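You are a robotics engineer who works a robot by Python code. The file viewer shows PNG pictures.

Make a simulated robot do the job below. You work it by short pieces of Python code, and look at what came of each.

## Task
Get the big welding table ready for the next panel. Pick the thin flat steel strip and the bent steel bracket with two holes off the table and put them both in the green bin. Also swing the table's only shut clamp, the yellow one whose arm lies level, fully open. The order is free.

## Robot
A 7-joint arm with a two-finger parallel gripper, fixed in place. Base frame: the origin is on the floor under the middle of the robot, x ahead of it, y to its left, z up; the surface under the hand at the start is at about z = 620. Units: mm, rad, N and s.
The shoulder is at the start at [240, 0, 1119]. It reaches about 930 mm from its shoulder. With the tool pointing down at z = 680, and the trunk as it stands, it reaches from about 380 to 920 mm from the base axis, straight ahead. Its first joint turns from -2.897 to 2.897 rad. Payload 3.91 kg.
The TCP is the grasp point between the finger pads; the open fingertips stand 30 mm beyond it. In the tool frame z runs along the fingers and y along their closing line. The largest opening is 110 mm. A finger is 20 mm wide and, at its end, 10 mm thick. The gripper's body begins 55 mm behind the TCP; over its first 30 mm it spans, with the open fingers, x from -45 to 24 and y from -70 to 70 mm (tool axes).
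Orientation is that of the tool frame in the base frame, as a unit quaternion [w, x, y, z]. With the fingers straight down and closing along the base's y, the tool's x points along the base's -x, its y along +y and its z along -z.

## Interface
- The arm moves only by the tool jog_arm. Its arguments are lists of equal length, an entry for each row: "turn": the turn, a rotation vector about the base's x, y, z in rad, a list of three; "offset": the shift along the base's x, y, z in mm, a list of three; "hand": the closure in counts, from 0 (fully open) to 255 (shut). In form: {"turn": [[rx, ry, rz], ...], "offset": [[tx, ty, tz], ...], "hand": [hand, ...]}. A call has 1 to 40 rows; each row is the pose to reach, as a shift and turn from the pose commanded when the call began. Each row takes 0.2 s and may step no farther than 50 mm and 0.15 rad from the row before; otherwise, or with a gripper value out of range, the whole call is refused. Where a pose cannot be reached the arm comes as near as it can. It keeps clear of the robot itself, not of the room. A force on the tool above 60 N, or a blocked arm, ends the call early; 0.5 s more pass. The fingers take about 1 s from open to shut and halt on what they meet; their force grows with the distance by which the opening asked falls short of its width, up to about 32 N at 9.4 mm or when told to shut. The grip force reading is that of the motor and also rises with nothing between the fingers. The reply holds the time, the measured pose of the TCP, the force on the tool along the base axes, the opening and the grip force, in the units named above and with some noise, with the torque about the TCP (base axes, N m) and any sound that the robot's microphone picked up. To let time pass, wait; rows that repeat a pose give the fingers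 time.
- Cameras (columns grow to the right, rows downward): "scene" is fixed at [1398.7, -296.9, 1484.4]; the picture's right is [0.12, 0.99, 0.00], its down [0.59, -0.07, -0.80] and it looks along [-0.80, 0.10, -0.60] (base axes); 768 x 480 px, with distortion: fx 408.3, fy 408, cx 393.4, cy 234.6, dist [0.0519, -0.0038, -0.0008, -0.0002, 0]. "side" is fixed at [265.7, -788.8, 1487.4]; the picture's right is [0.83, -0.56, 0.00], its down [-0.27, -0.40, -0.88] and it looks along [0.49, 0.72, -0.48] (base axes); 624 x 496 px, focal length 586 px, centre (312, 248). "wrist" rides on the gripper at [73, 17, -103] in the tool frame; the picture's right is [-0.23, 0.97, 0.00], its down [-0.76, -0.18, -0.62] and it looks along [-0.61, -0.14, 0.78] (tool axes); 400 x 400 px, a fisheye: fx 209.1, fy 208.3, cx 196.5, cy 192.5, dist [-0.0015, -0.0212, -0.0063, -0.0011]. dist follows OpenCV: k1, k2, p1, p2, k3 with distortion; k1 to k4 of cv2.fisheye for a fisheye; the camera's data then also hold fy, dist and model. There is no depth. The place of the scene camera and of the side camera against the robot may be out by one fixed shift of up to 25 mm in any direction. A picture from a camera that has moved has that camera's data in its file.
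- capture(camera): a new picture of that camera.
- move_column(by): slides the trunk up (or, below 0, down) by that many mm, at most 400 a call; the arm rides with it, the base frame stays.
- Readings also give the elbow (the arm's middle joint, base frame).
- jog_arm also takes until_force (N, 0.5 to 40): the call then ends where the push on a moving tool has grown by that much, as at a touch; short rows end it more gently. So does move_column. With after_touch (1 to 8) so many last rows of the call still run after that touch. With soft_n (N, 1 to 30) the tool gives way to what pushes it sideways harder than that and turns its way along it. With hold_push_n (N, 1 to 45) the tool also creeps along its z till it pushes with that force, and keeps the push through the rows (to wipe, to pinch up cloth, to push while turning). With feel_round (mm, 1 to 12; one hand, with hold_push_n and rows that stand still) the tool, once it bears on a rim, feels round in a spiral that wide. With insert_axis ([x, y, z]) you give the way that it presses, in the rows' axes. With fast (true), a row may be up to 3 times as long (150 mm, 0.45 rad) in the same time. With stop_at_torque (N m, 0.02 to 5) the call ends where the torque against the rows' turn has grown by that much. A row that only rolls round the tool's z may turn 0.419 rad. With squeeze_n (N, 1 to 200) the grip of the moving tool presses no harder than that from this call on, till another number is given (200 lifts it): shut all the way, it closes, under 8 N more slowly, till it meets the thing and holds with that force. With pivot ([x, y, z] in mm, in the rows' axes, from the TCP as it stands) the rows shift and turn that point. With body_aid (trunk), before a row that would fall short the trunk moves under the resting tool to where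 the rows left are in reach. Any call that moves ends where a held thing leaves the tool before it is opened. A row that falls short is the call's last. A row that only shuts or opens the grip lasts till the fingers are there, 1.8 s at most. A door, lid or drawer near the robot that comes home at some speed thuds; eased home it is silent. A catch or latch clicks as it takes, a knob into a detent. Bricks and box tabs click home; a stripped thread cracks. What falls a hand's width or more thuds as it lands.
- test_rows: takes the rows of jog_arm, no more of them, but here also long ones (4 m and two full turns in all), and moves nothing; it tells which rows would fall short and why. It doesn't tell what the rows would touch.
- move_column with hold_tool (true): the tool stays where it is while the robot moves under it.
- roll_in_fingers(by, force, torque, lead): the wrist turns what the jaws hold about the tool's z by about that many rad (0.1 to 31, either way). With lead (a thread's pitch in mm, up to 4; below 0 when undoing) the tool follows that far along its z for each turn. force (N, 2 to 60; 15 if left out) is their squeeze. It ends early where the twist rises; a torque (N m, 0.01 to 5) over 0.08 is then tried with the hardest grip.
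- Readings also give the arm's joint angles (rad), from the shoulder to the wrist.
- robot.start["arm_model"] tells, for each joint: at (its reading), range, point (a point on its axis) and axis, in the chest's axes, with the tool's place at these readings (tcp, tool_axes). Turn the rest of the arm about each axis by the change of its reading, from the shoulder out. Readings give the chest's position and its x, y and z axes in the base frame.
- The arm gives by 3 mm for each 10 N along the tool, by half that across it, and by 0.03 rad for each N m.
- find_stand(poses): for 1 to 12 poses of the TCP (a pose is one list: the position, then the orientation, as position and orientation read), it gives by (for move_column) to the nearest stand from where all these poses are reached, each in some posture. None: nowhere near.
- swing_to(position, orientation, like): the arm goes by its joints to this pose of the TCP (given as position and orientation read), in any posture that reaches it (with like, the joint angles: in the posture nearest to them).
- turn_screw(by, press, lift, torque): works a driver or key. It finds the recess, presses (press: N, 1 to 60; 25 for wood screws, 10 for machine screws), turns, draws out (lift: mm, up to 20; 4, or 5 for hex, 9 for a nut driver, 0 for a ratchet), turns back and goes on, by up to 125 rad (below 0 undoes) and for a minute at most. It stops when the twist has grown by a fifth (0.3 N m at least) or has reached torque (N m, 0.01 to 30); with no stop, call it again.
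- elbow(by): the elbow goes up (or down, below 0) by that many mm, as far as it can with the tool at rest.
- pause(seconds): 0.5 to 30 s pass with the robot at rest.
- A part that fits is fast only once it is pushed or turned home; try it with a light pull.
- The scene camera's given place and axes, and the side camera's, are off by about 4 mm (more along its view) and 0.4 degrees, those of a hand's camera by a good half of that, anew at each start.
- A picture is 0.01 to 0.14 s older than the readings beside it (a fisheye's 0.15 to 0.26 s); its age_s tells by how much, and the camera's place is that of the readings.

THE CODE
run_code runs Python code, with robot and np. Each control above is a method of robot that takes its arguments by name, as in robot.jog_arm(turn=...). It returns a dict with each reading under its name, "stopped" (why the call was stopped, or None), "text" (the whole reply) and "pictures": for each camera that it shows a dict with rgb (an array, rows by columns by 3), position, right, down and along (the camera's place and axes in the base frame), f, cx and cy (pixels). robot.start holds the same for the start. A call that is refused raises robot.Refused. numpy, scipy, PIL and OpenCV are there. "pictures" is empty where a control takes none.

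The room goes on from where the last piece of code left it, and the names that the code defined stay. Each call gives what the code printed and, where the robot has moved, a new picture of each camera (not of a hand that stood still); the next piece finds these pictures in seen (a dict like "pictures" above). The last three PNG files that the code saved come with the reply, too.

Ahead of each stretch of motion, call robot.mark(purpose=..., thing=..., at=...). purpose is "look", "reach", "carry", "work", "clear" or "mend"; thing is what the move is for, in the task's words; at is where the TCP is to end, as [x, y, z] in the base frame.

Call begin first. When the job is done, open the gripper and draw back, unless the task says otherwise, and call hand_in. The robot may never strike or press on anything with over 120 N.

Request:
begin()

```text
The code runs in /workdir/runs/start0.
t: 0.0
position: [360.4, -320.1, 1271.9]
orientation: [0.0, -0.001, 1.0, 0.0]
wrist_force: [-0.5, 0.6, 0.2]
torque: [0.01, 0.01, 0.01]
gripper_width: 110.1
grip_force: 0.0
joint angles: [0.084, 2.077, 0.908, 1.833, 0.848, 1.976, 0.892]
elbow: [538.8, -53.9, 1312.2]
trunk travel left (down, up): [-634.0, 48.0]
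chest position: [140.2, -0.7, 1119.8]
chest axes: [[1.0, 0.0004, 0.0], [-0.0004, 1.0, 0.0], [0.0, 0.0, 1.0]]
at 0 s; pictures: scene, wrist, side
```

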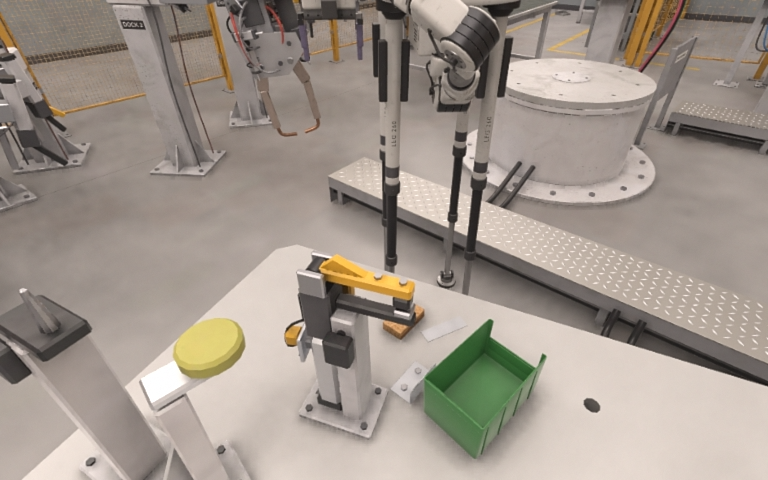

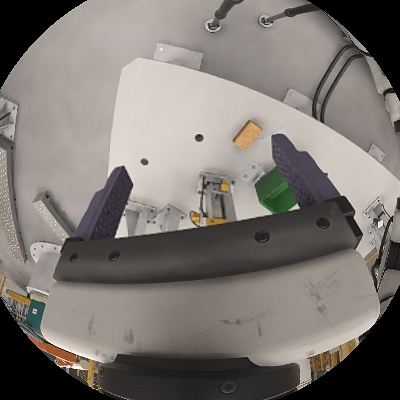

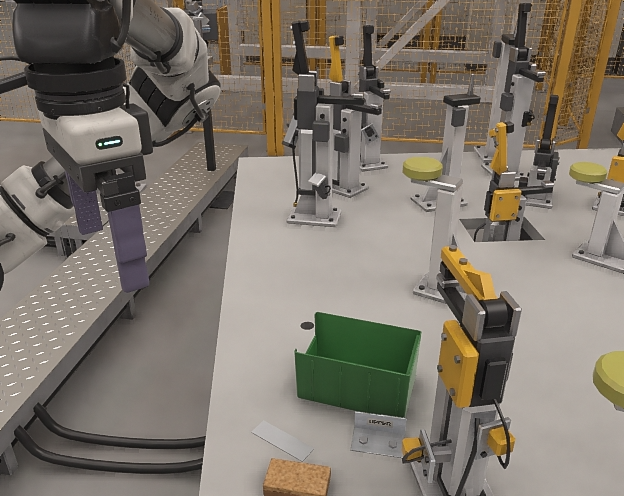

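```python
import cv2, os
from PIL import Image
print(robot.start.keys())
P=robot.start['pictures']
for k,v in P.items():
    print(k,{a:(b if a!='rgb' else b.shape) for a,b in v.items()})
print(robot.start['arm_model'])
def crop(p,box,s,name):
    im=p['rgb'] if isinstance(p,dict) else p
    x0,y0,x1,y1=box
    c=cv2.resize(im[y0:y1,x0:x1],None,fx=s,fy=s,interpolation=cv2.INTER_CUBIC)
    Image.fromarray(c).save(name)
crop(P['scene'],(270,230,560,470),4,'a.png')
crop(P['side'],(230,230,560,496),4,'b.png')
crop(P['wrist'],(160,90,330,250),6,'c.png')
```

```text
dict_keys(['stopped', 'text', 't', 'position', 'orientation', 'wrist_force', 'torque', 'gripper_width', 'grip_force', 'joint angles', 'elbow', 'trunk travel left (down, up)', 'chest position', 'chest axes', 'pictures', 'arm_model'])
scene {'position': array([1398.7, -296.9, 1484.4]), 'right': array([0.1232, 0.9924, 0.    ]), 'down': array([ 0.5927, -0.0736, -0.802 ]), 'along': array([-0.7959,  0.0988, -0.5973]), 'f': 408.3, 'cx': 393.4, 'cy': 234.6, 'fy': 408.0, 'dist': array([ 0.0519, -0.0038, -0.0008, -0.0002,  0.    ]), 'model': 'radial', 'age_s': 0.03, 'rgb': (480, 768, 3)}
wrist {'position': array([ 286.2, -302.1, 1373.3]), 'right': array([2.250e-01, 9.744e-01, 2.000e-04]), 'down': array([ 0.761 , -0.1759,  0.6245]), 'along': array([ 0.6086, -0.1404, -0.781 ]), 'f': 209.1, 'cx': 196.5, 'cy': 192.5, 'fy': 208.3, 'dist': array([-0.0015, -0.0212, -0.0063, -0.0011]), 'model': 'fisheye', 'age_s': 0.251, 'rgb': (400, 400, 3)}
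side {'position': array([ 265.7, -788.8, 1487.4]), 'right': array([ 0.8257, -0.5641,  0.    ]), 'down': array([-0.2719, -0.3979, -0.8762]), 'along': array([ 0.4943,  0.7235, -0.4819]), 'f': 586.4, 'cx': 312.0, 'cy': 248.0, 'age_s': 0.02, 'rgb': (496, 624, 3)}
{'at': [0.08343, 2.07747, 0.90792, 1.83277, 0.84753, 1.97606, 0.89134], 'range': [[-2.86234, 2.86234], [-1.15192, 2.16421], [-2.56563, 2.56563], [0.03491, 2.56563], [-2.86234, 2.86234], [-2.00713, 2.00713], [-3.00197, 3.00197]], 'point': [[100.0, 0.0, 100.0], [100.0, 0.0, 0.0], [194.1, -7.9, 52.4], [400.9, -53.1, 193.7], [360.8, -145.0, 260.5], [219.7, -320.2, 357.0], [219.7, -320.1, 287.0]], 'axis': [[0.0, 0.0, -1.0], [-0.0834, -0.9965, 0.0], [0.8714, -0.0729, 0.4852], [0.3298, -0.6451, -0.6892], [-0.5766, -0.7157, 0.394], [0.7786, -0.6275, -0.0004], [-0.0002, 0.0004, -1.0]], 'slides': [False, False, False, False, False, False, False], 'tcp': [219.6, -320.1, 152.0], 'tool_axes': [[-1.0, -0.0011, 0.0002], [-0.0011, 1.0, 0.0004], [-0.0002, 0.0004, -1.0]]}
at 0 s; pictures: a.png, b.png, c.png
```

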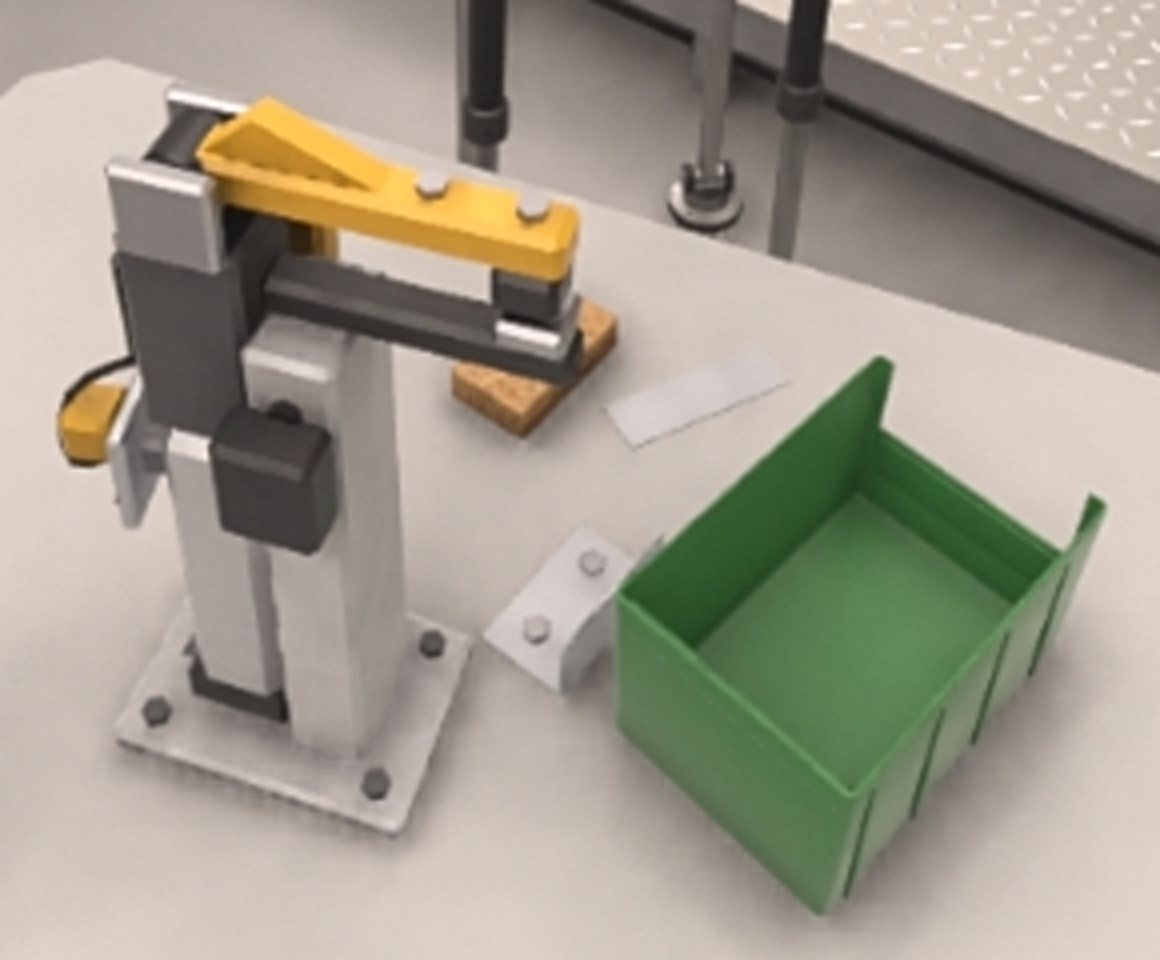

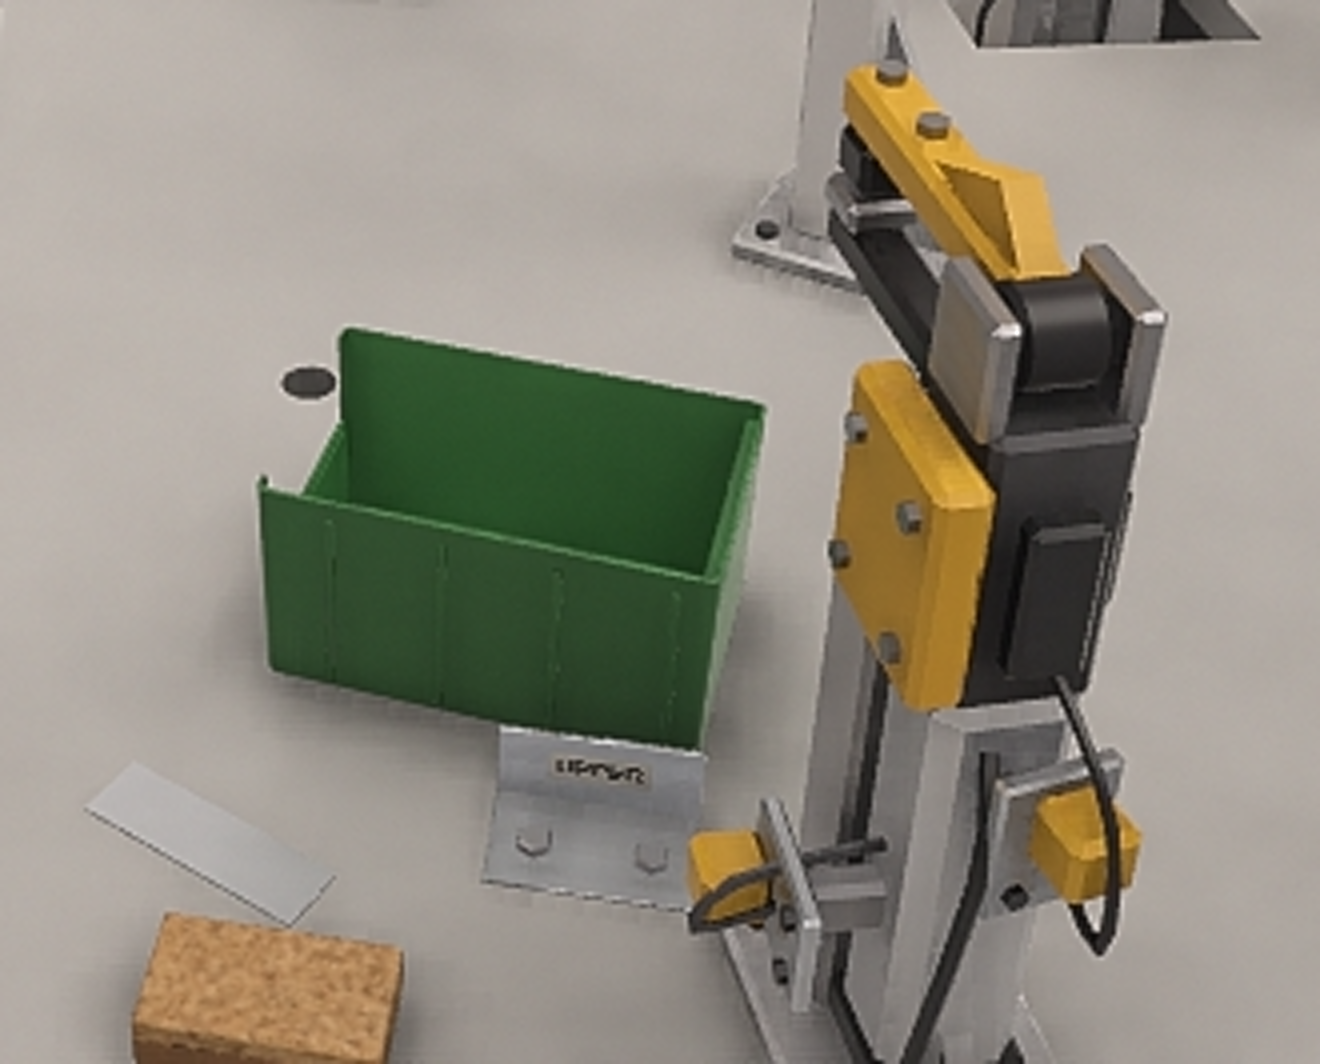

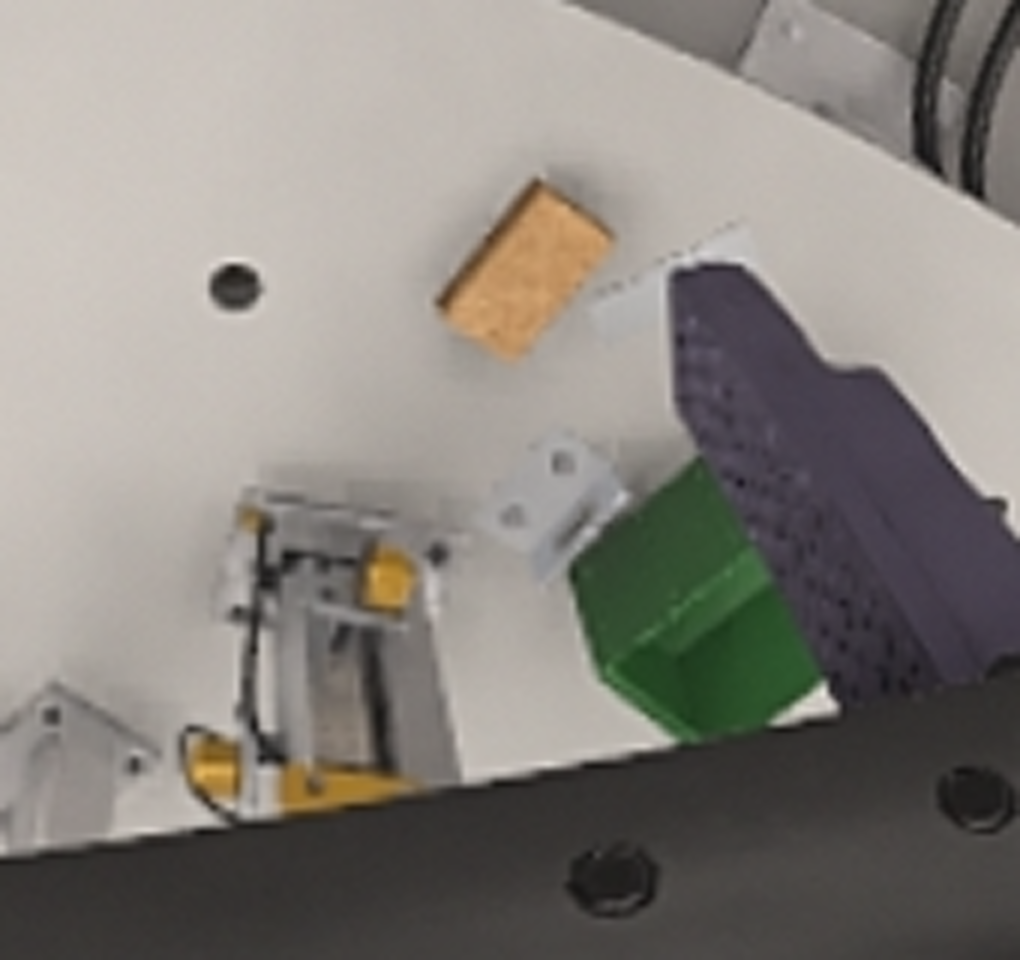

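```python
def avg(cam,n=8):
    ims=[]
    for i in range(n):
        r=robot.capture(camera=cam)
        p=r['pictures'][cam]; ims.append(p['rgb'].astype(float))
    p=dict(p); p['rgb']=np.clip(np.mean(ims,0),0,255).round().astype(np.uint8)
    return p
S=avg('scene'); D=avg('side'); W0=avg('wrist')
crop(S,(0,200,768,480),2.5,'a.png')
crop(D,(180,0,624,496),3,'b.png')
crop(W0,(0,0,400,400),3.5,'c.png')
```

```text
at 0 s; pictures: a.png, b.png, c.png
```

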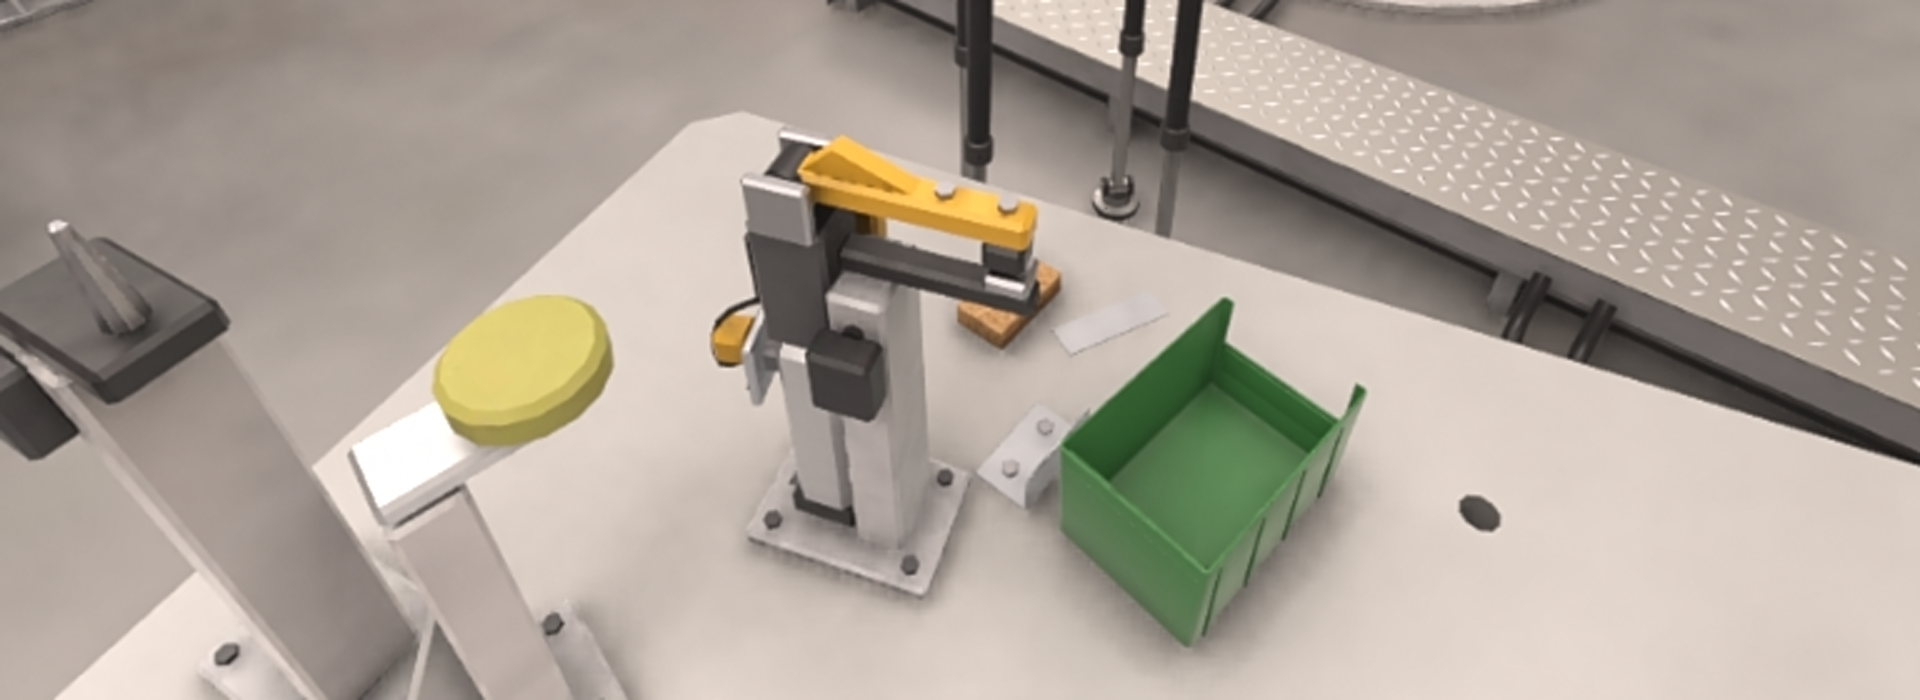

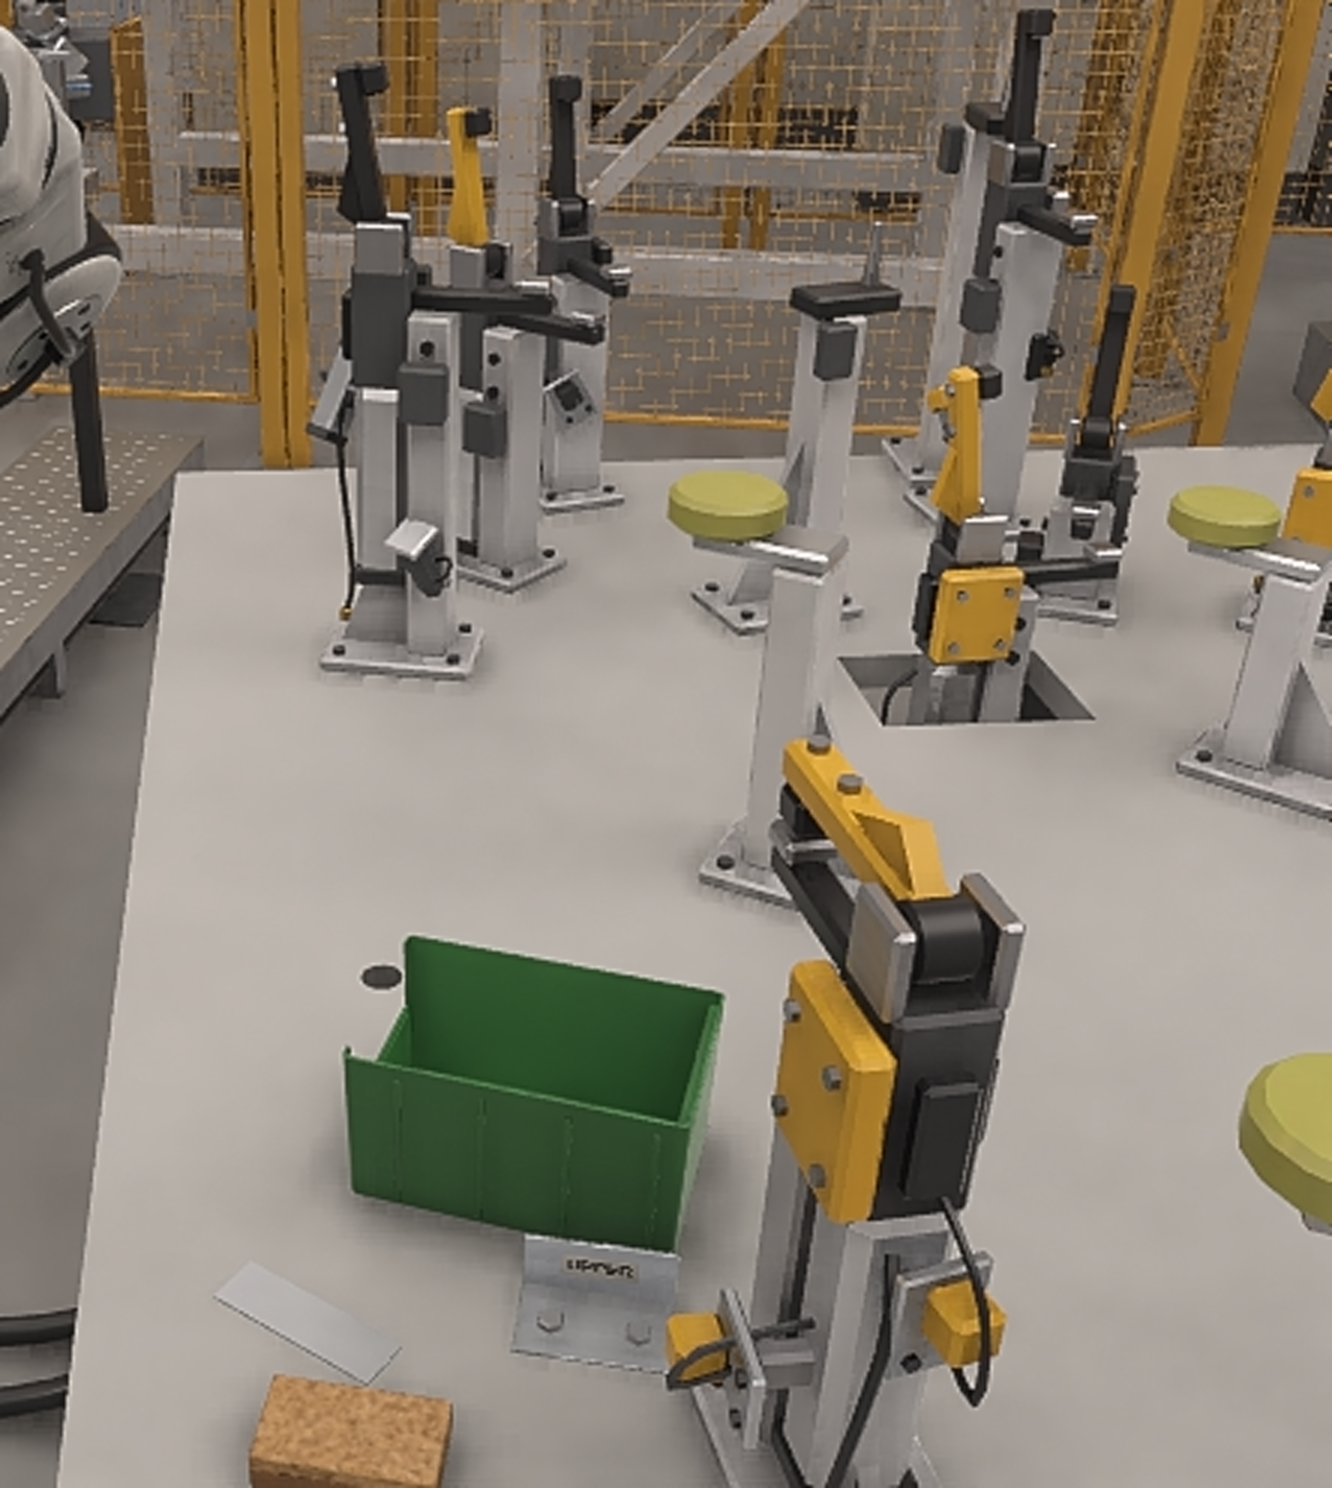

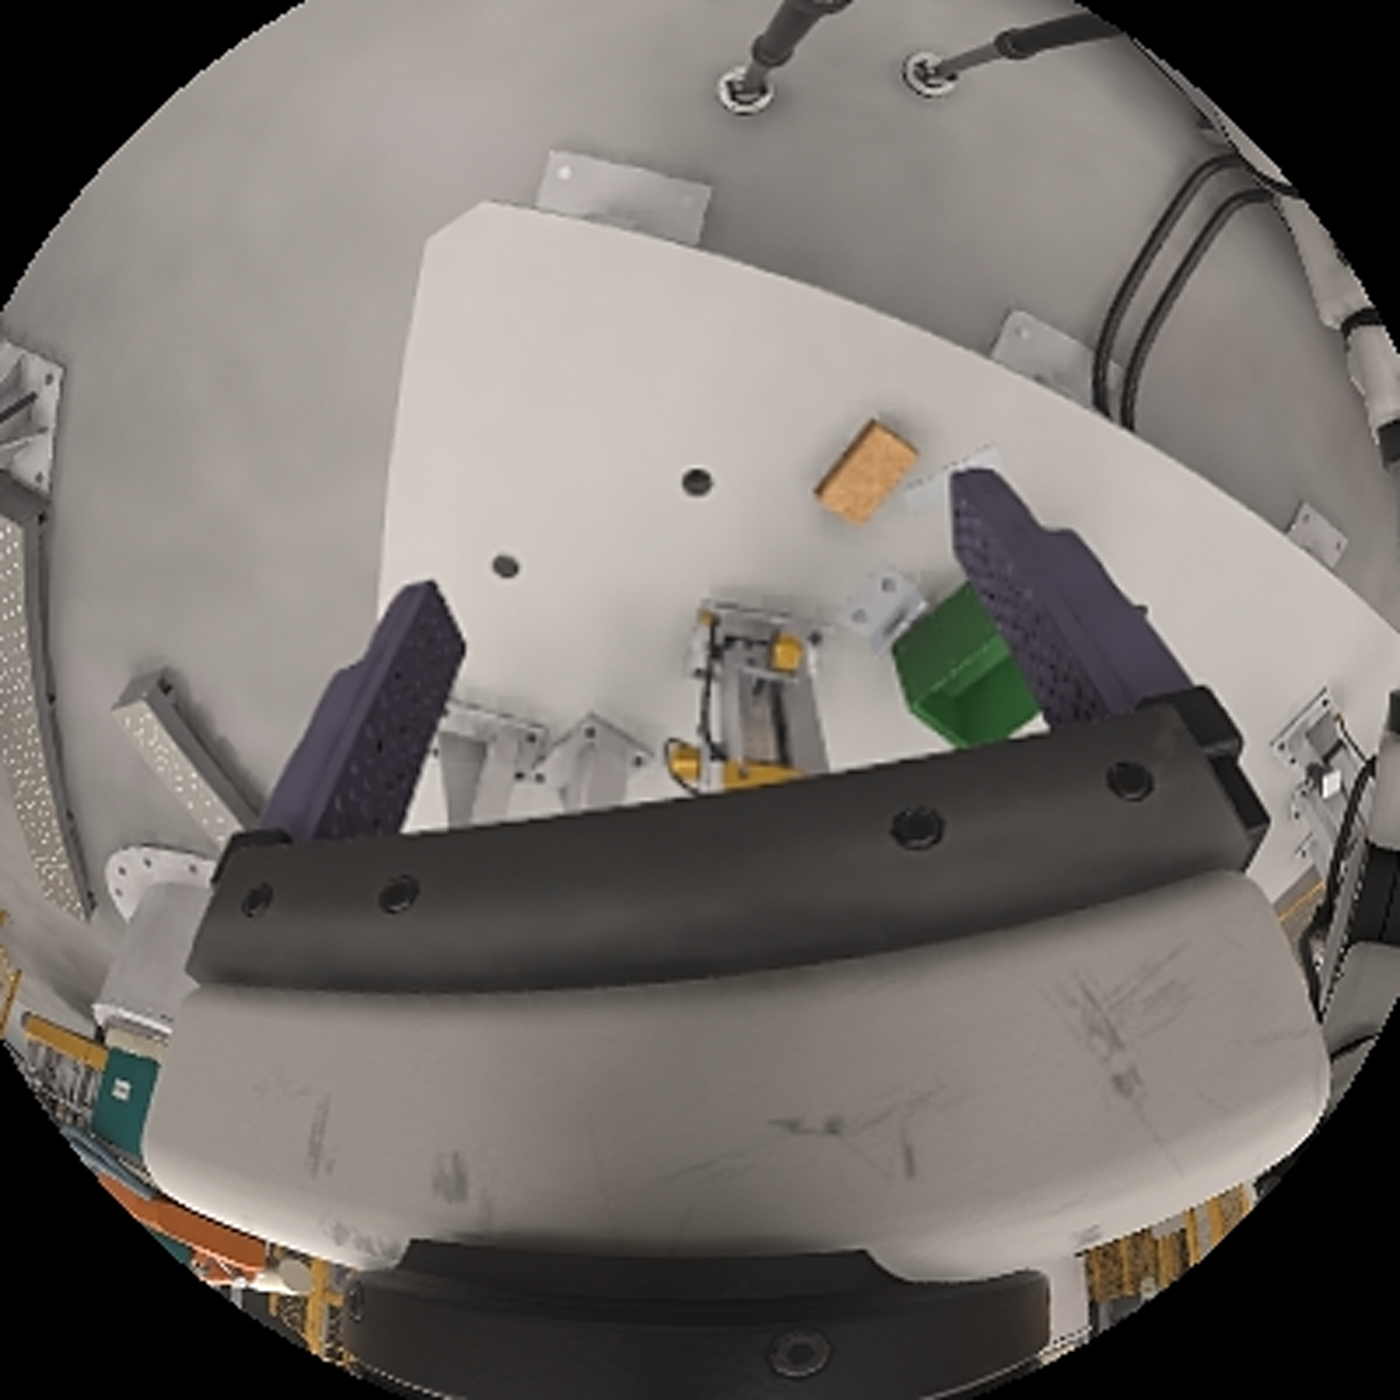

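```python
def gcrop(p,box,s,name,step=5,pts=None,gain=None):
    im=p['rgb'] if isinstance(p,dict) else p
    x0,y0,x1,y1=box
    c=cv2.resize(im[y0:y1,x0:x1],None,fx=s,fy=s,interpolation=cv2.INTER_CUBIC).copy()
    if gain:
        c=np.clip((c.astype(float)-gain[0])*gain[1]+128,0,255).astype(np.uint8)
    for x in range((x0//step+1)*step,x1,step):
        X=int((x-x0+.5)*s); cv2.line(c,(X,0),(X,8),(255,0,0),1); cv2.putText(c,str(x),(X-14,22),0,.45,(255,0,0),1)
    for y in range((y0//step+1)*step,y1,step):
        Y=int((y-y0+.5)*s); cv2.line(c,(0,Y),(8,Y),(255,0,0),1); cv2.putText(c,str(y),(10,Y+4),0,.45,(255,0,0),1)
    if pts is not None:
        for u,v in pts:
            cv2.drawMarker(c,(int((u-x0+.5)*s),int((v-y0+.5)*s)),(255,0,255),cv2.MARKER_CROSS,10,1)
    Image.fromarray(c).save(name)
gcrop(S,(380,305,480,410),12,'a.png')
gcrop(D,(240,400,420,496),9,'b.png',10)
gcrop(W0,(225,115,295,195),14,'c.png')
```

```text
at 0 s; pictures: a.png, b.png, c.png
```

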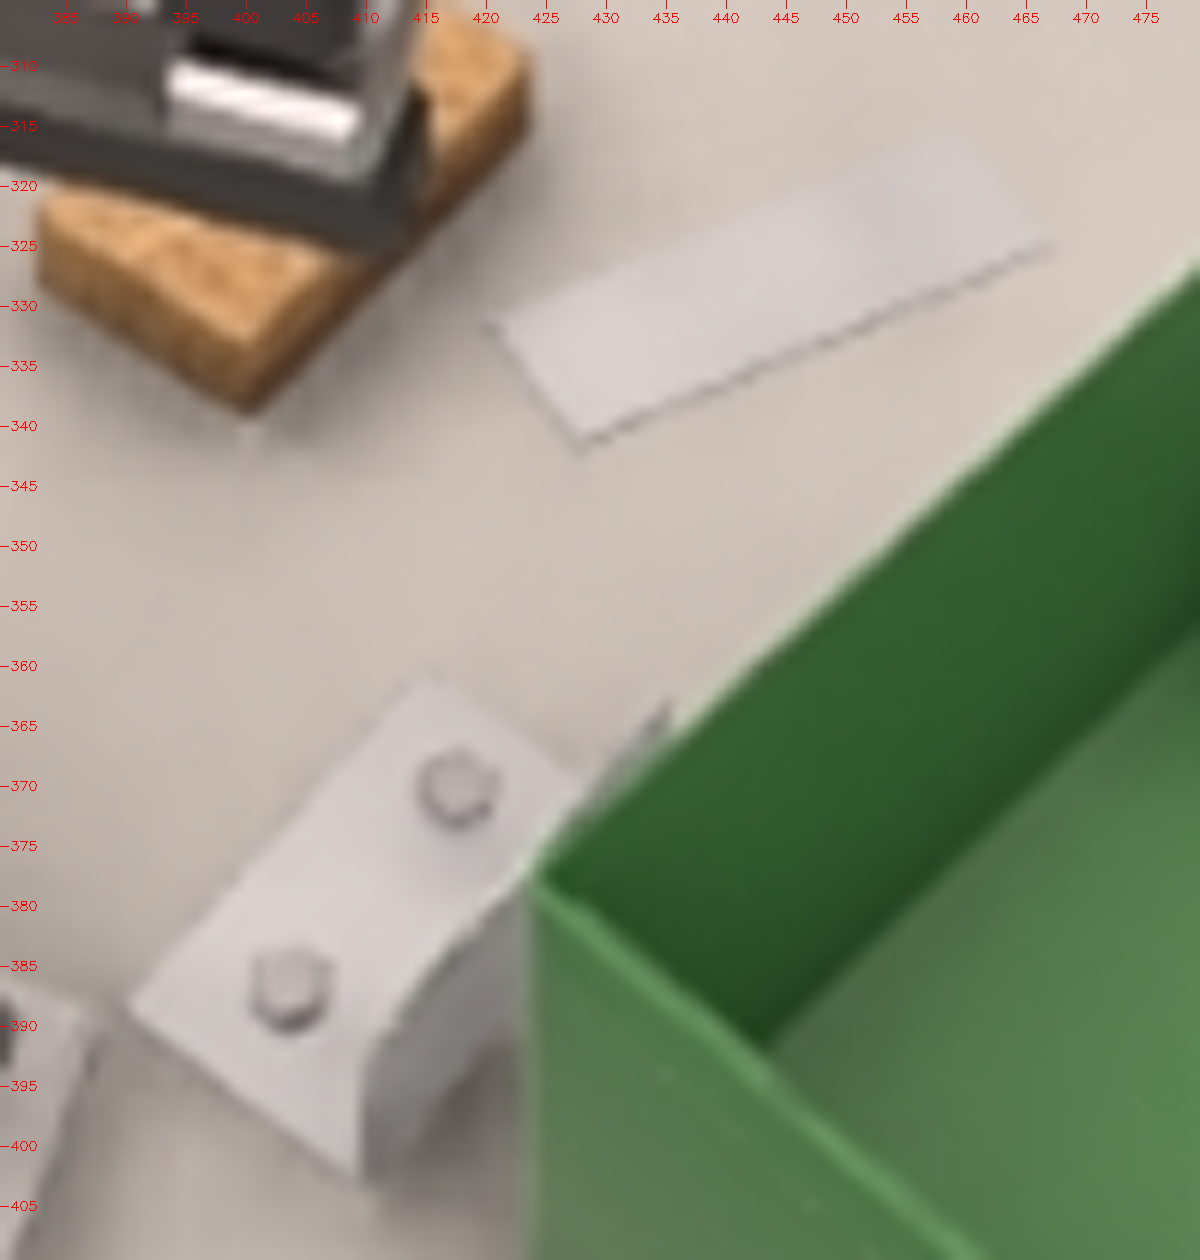

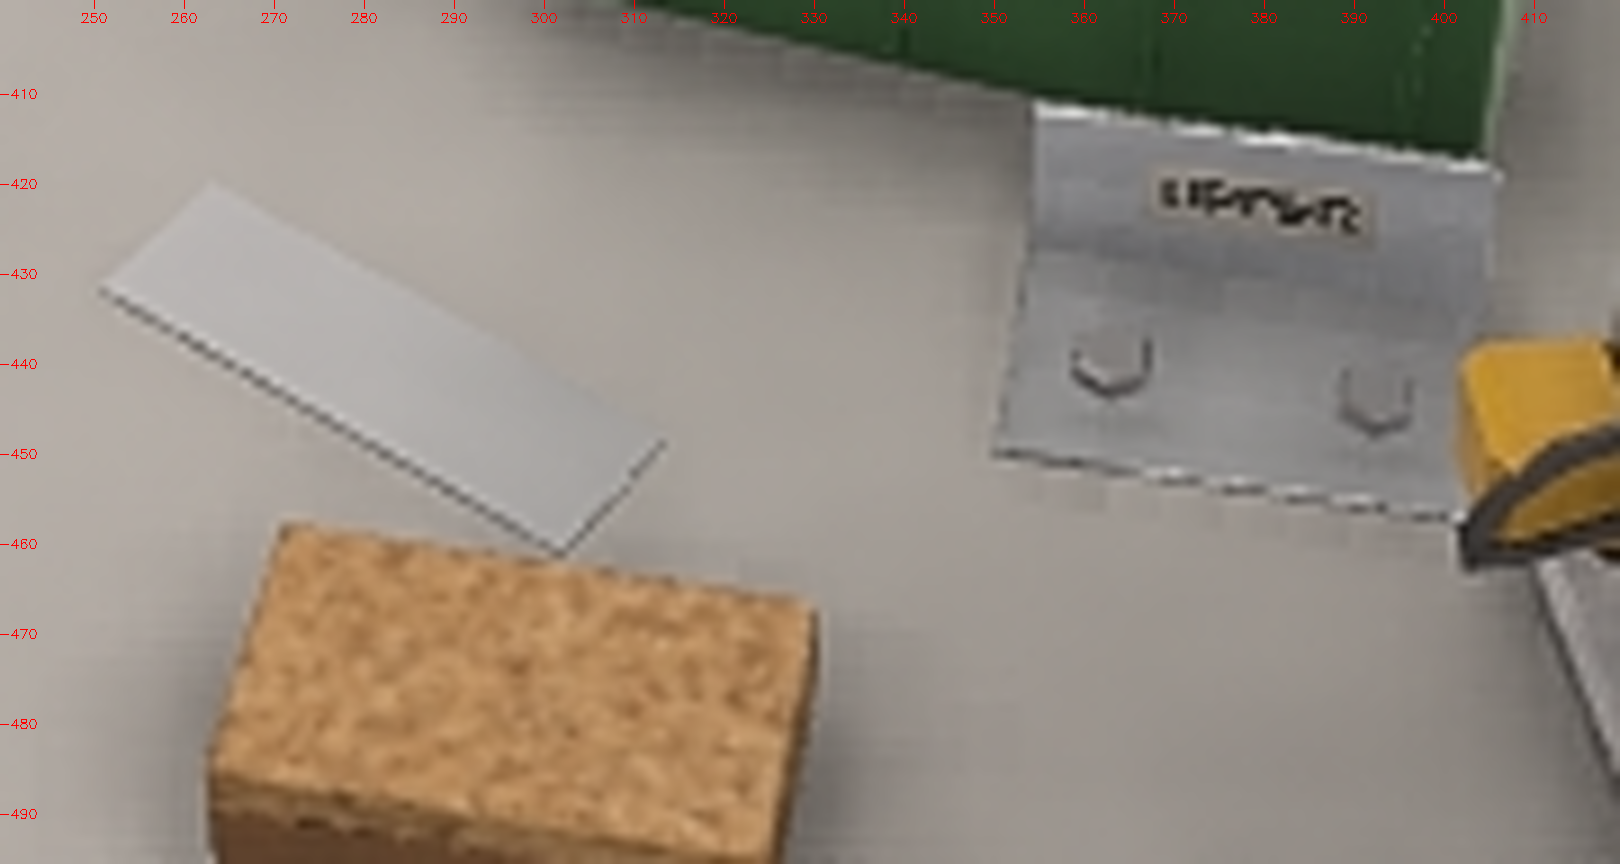

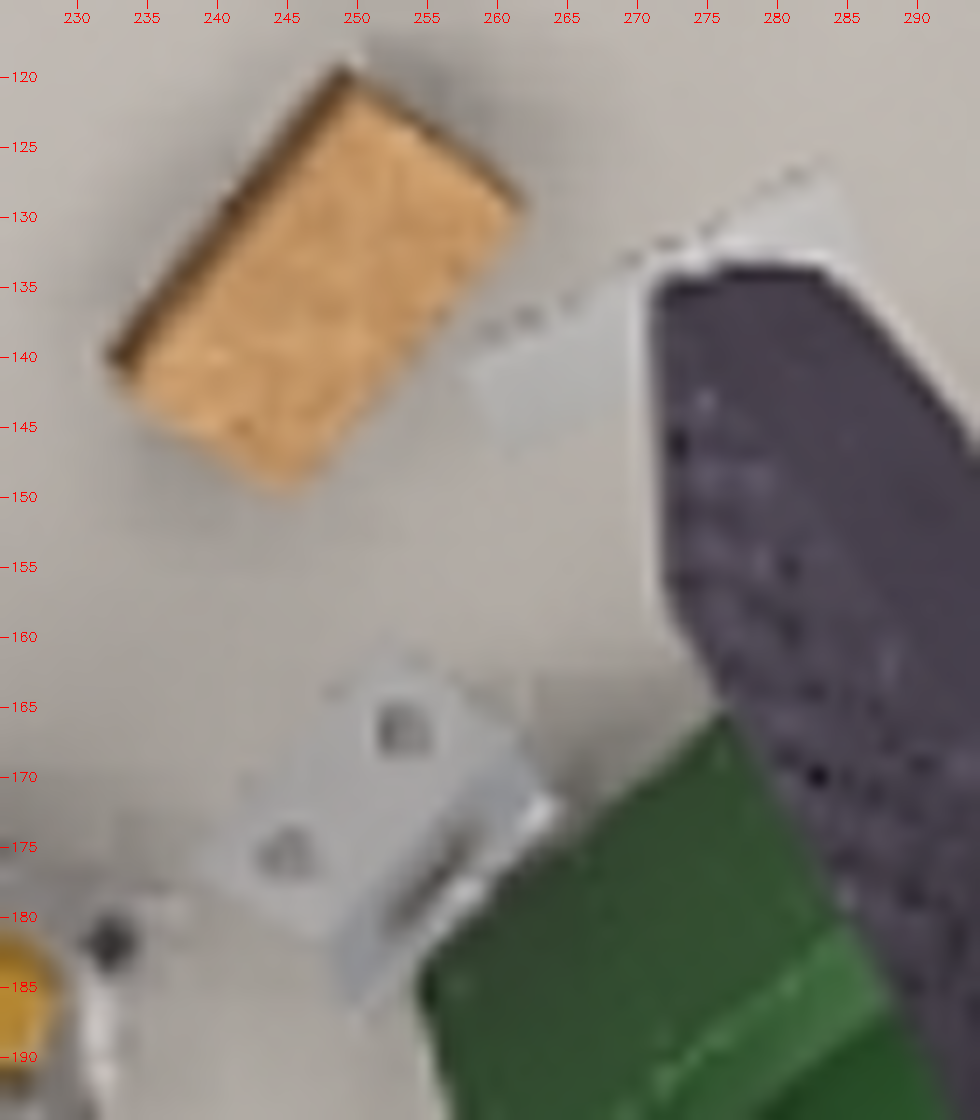

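```python
from scipy.spatial.transform import Rotation as Rot
from scipy.optimize import least_squares
np.set_printoptions(precision=2,suppress=True,linewidth=160)
def Kof(p): return np.array([[p['f'],0,p['cx']],[0,p.get('fy',p['f']),p['cy']],[0,0,1.]])
def Rof(p): return np.array([p['right'],p['down'],p['along']]).T
def ray(p,uv):
    a=np.array(uv,float).reshape(1,1,2)
    if p.get('model')=='fisheye': n=cv2.fisheye.undistortPoints(a,Kof(p),np.array(p['dist']).reshape(4,1))
    else: n=cv2.undistortPoints(a,Kof(p),np.array(p.get('dist',np.zeros(5))))
    d=Rof(p)@np.array([*n.ravel(),1]); return np.array(p['position'],float),d/np.linalg.norm(d)
def proj(p,X):
    X=np.atleast_2d(np.array(X,float)); c=(X-p['position'])@Rof(p)
    if p.get('model')=='fisheye':
        r=np.hypot(c[:,0],c[:,1]); th=np.arctan2(r,c[:,2]); k=p['dist']
        td=th*(1+k[0]*th**2+k[1]*th**4+k[2]*th**6+k[3]*th**8)
        return np.stack([p['f']*td*c[:,0]/r+p['cx'],p['fy']*td*c[:,1]/r+p['cy']],1)
    return cv2.projectPoints(c.reshape(-1,1,3),np.zeros(3),np.zeros(3),Kof(p),np.array(p.get('dist',np.zeros(5))))[0].reshape(-1,2)
def onz(p,uv,z):
    o,d=ray(p,uv); return o+d*(z-o[2])/d[2]
def tri(*obs):
    A=np.zeros((3,3));b=np.zeros(3);L=[]
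    for p,uv in obs:
        o,d=ray(p,uv);M=np.eye(3)-np.outer(d,d);A+=M;b+=M@o;L.append((M,o))
    X=np.linalg.solve(A,b); return X,np.array([np.linalg.norm(M@(X-o)) for M,o in L])
pts={
 'sA':dict(S=(458.5,315),D=(250.5,431.5),W=(283.5,126.5)),
 'sB':dict(S=(467,324.7),D=(263,419.5)),
 'sC':dict(S=(428,341.7),D=(313.7,448.5),W=(260.7,146.8)),
 'sD':dict(S=(420,331.3),D=(302,461),W=(257.3,139.3)),
 'n1':dict(S=(417.7,369.8),D=(363,438.8),W=(253.6,167)),
 'n2':dict(S=(403.7,386.2),D=(392.5,443.3),W=(245,176)),
 'b1':dict(S=(415,360.5),D=(350,449.7),W=(252.5,160.5)),
 'bt1':dict(S=(435.3,362.8),D=(354.5,411.3),W=(264.5,171.7)),
 'bt2':dict(S=(410.5,392),D=(406,418.5),W=(250,187)),
 'ck1':dict(S=(423.8,309),D=(271,457.5),W=(262,129.5)),
 'ck2':dict(S=(400.3,333.5),D=(330.3,466.7),W=(245,150.5)),
}
C={'S':S,'D':D,'W':W0}
for k,v in pts.items():
    print(k,*tri((S,v['S']),(D,v['D'])),'| z620:',*[onz(C[c],uv,621) for c,uv in v.items()])
gcrop(S,(275,240,430,380),9,'a.png',10)
gcrop(D,(425,235,535,360),10,'b.png',10)
gcrop(S,(415,310,555,465),8,'c.png',10)
```

```text
sA [639.06 -20.96 611.39] [4.26 4.26] | z620: [644.06 -19.99 621.  ] [635.39 -34.63 621.  ] [621.53 -24.17 621.  ]
sB [675.9   -6.62 611.01] [4.31 4.31] | z620: [680.87  -5.85 621.  ] [671.56 -20.86 621.  ]
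sC [ 718.75 -124.51  609.22] [5.18 5.18] | z620: [ 724.36 -122.15  621.  ] [ 713.29 -139.33  621.  ] [ 697.52 -127.54  621.  ]
sD [ 682.89 -139.01  610.98] [4.44 4.44] | z620: [ 687.96 -136.83  621.  ] [ 678.73 -151.49  621.  ] [ 660.91 -139.15  621.  ]
n1 [ 805.85 -167.01  619.17] [4.35 4.35] | z620: [ 804.4  -163.34  621.  ] [ 805.25 -173.2   621.  ] [ 790.09 -165.41  621.  ]
n2 [ 845.42 -207.49  618.98] [4.51 4.51] | z620: [ 844.1  -203.63  621.  ] [ 844.74 -213.74  621.  ] [ 829.39 -207.54  621.  ]
b1 [ 773.23 -168.22  611.23] [4.7 4.7] | z620: [ 777.26 -165.44  621.  ] [ 768.19 -180.34  621.  ] [ 756.39 -167.72  621.  ]
bt1 [ 815.23 -126.98  653.15] [4. 4.] | z620: [ 789.96 -116.57  621.  ] [ 836.72 -106.32  621.  ] [ 824.88 -117.33  621.  ]
bt2 [ 884.33 -198.55  654.44] [4.74 4.74] | z620: [ 860.76 -190.1   621.  ] [ 909.75 -180.3   621.  ] [ 896.22 -189.55  621.  ]
ck1 [ 628.24 -119.44  636.95] [4.41 4.41] | z620: [ 610.22 -112.02  621.  ] [ 635.64 -112.21  621.  ] [ 621.25 -116.11  621.  ]
ck2 [ 705.31 -196.72  636.78] [5.06 5.06] | z620: [ 688.87 -190.24  621.  ] [ 714.24 -191.51  621.  ] [ 702.38 -194.98  621.  ]
at 0 s; pictures: a.png, b.png, c.png
```

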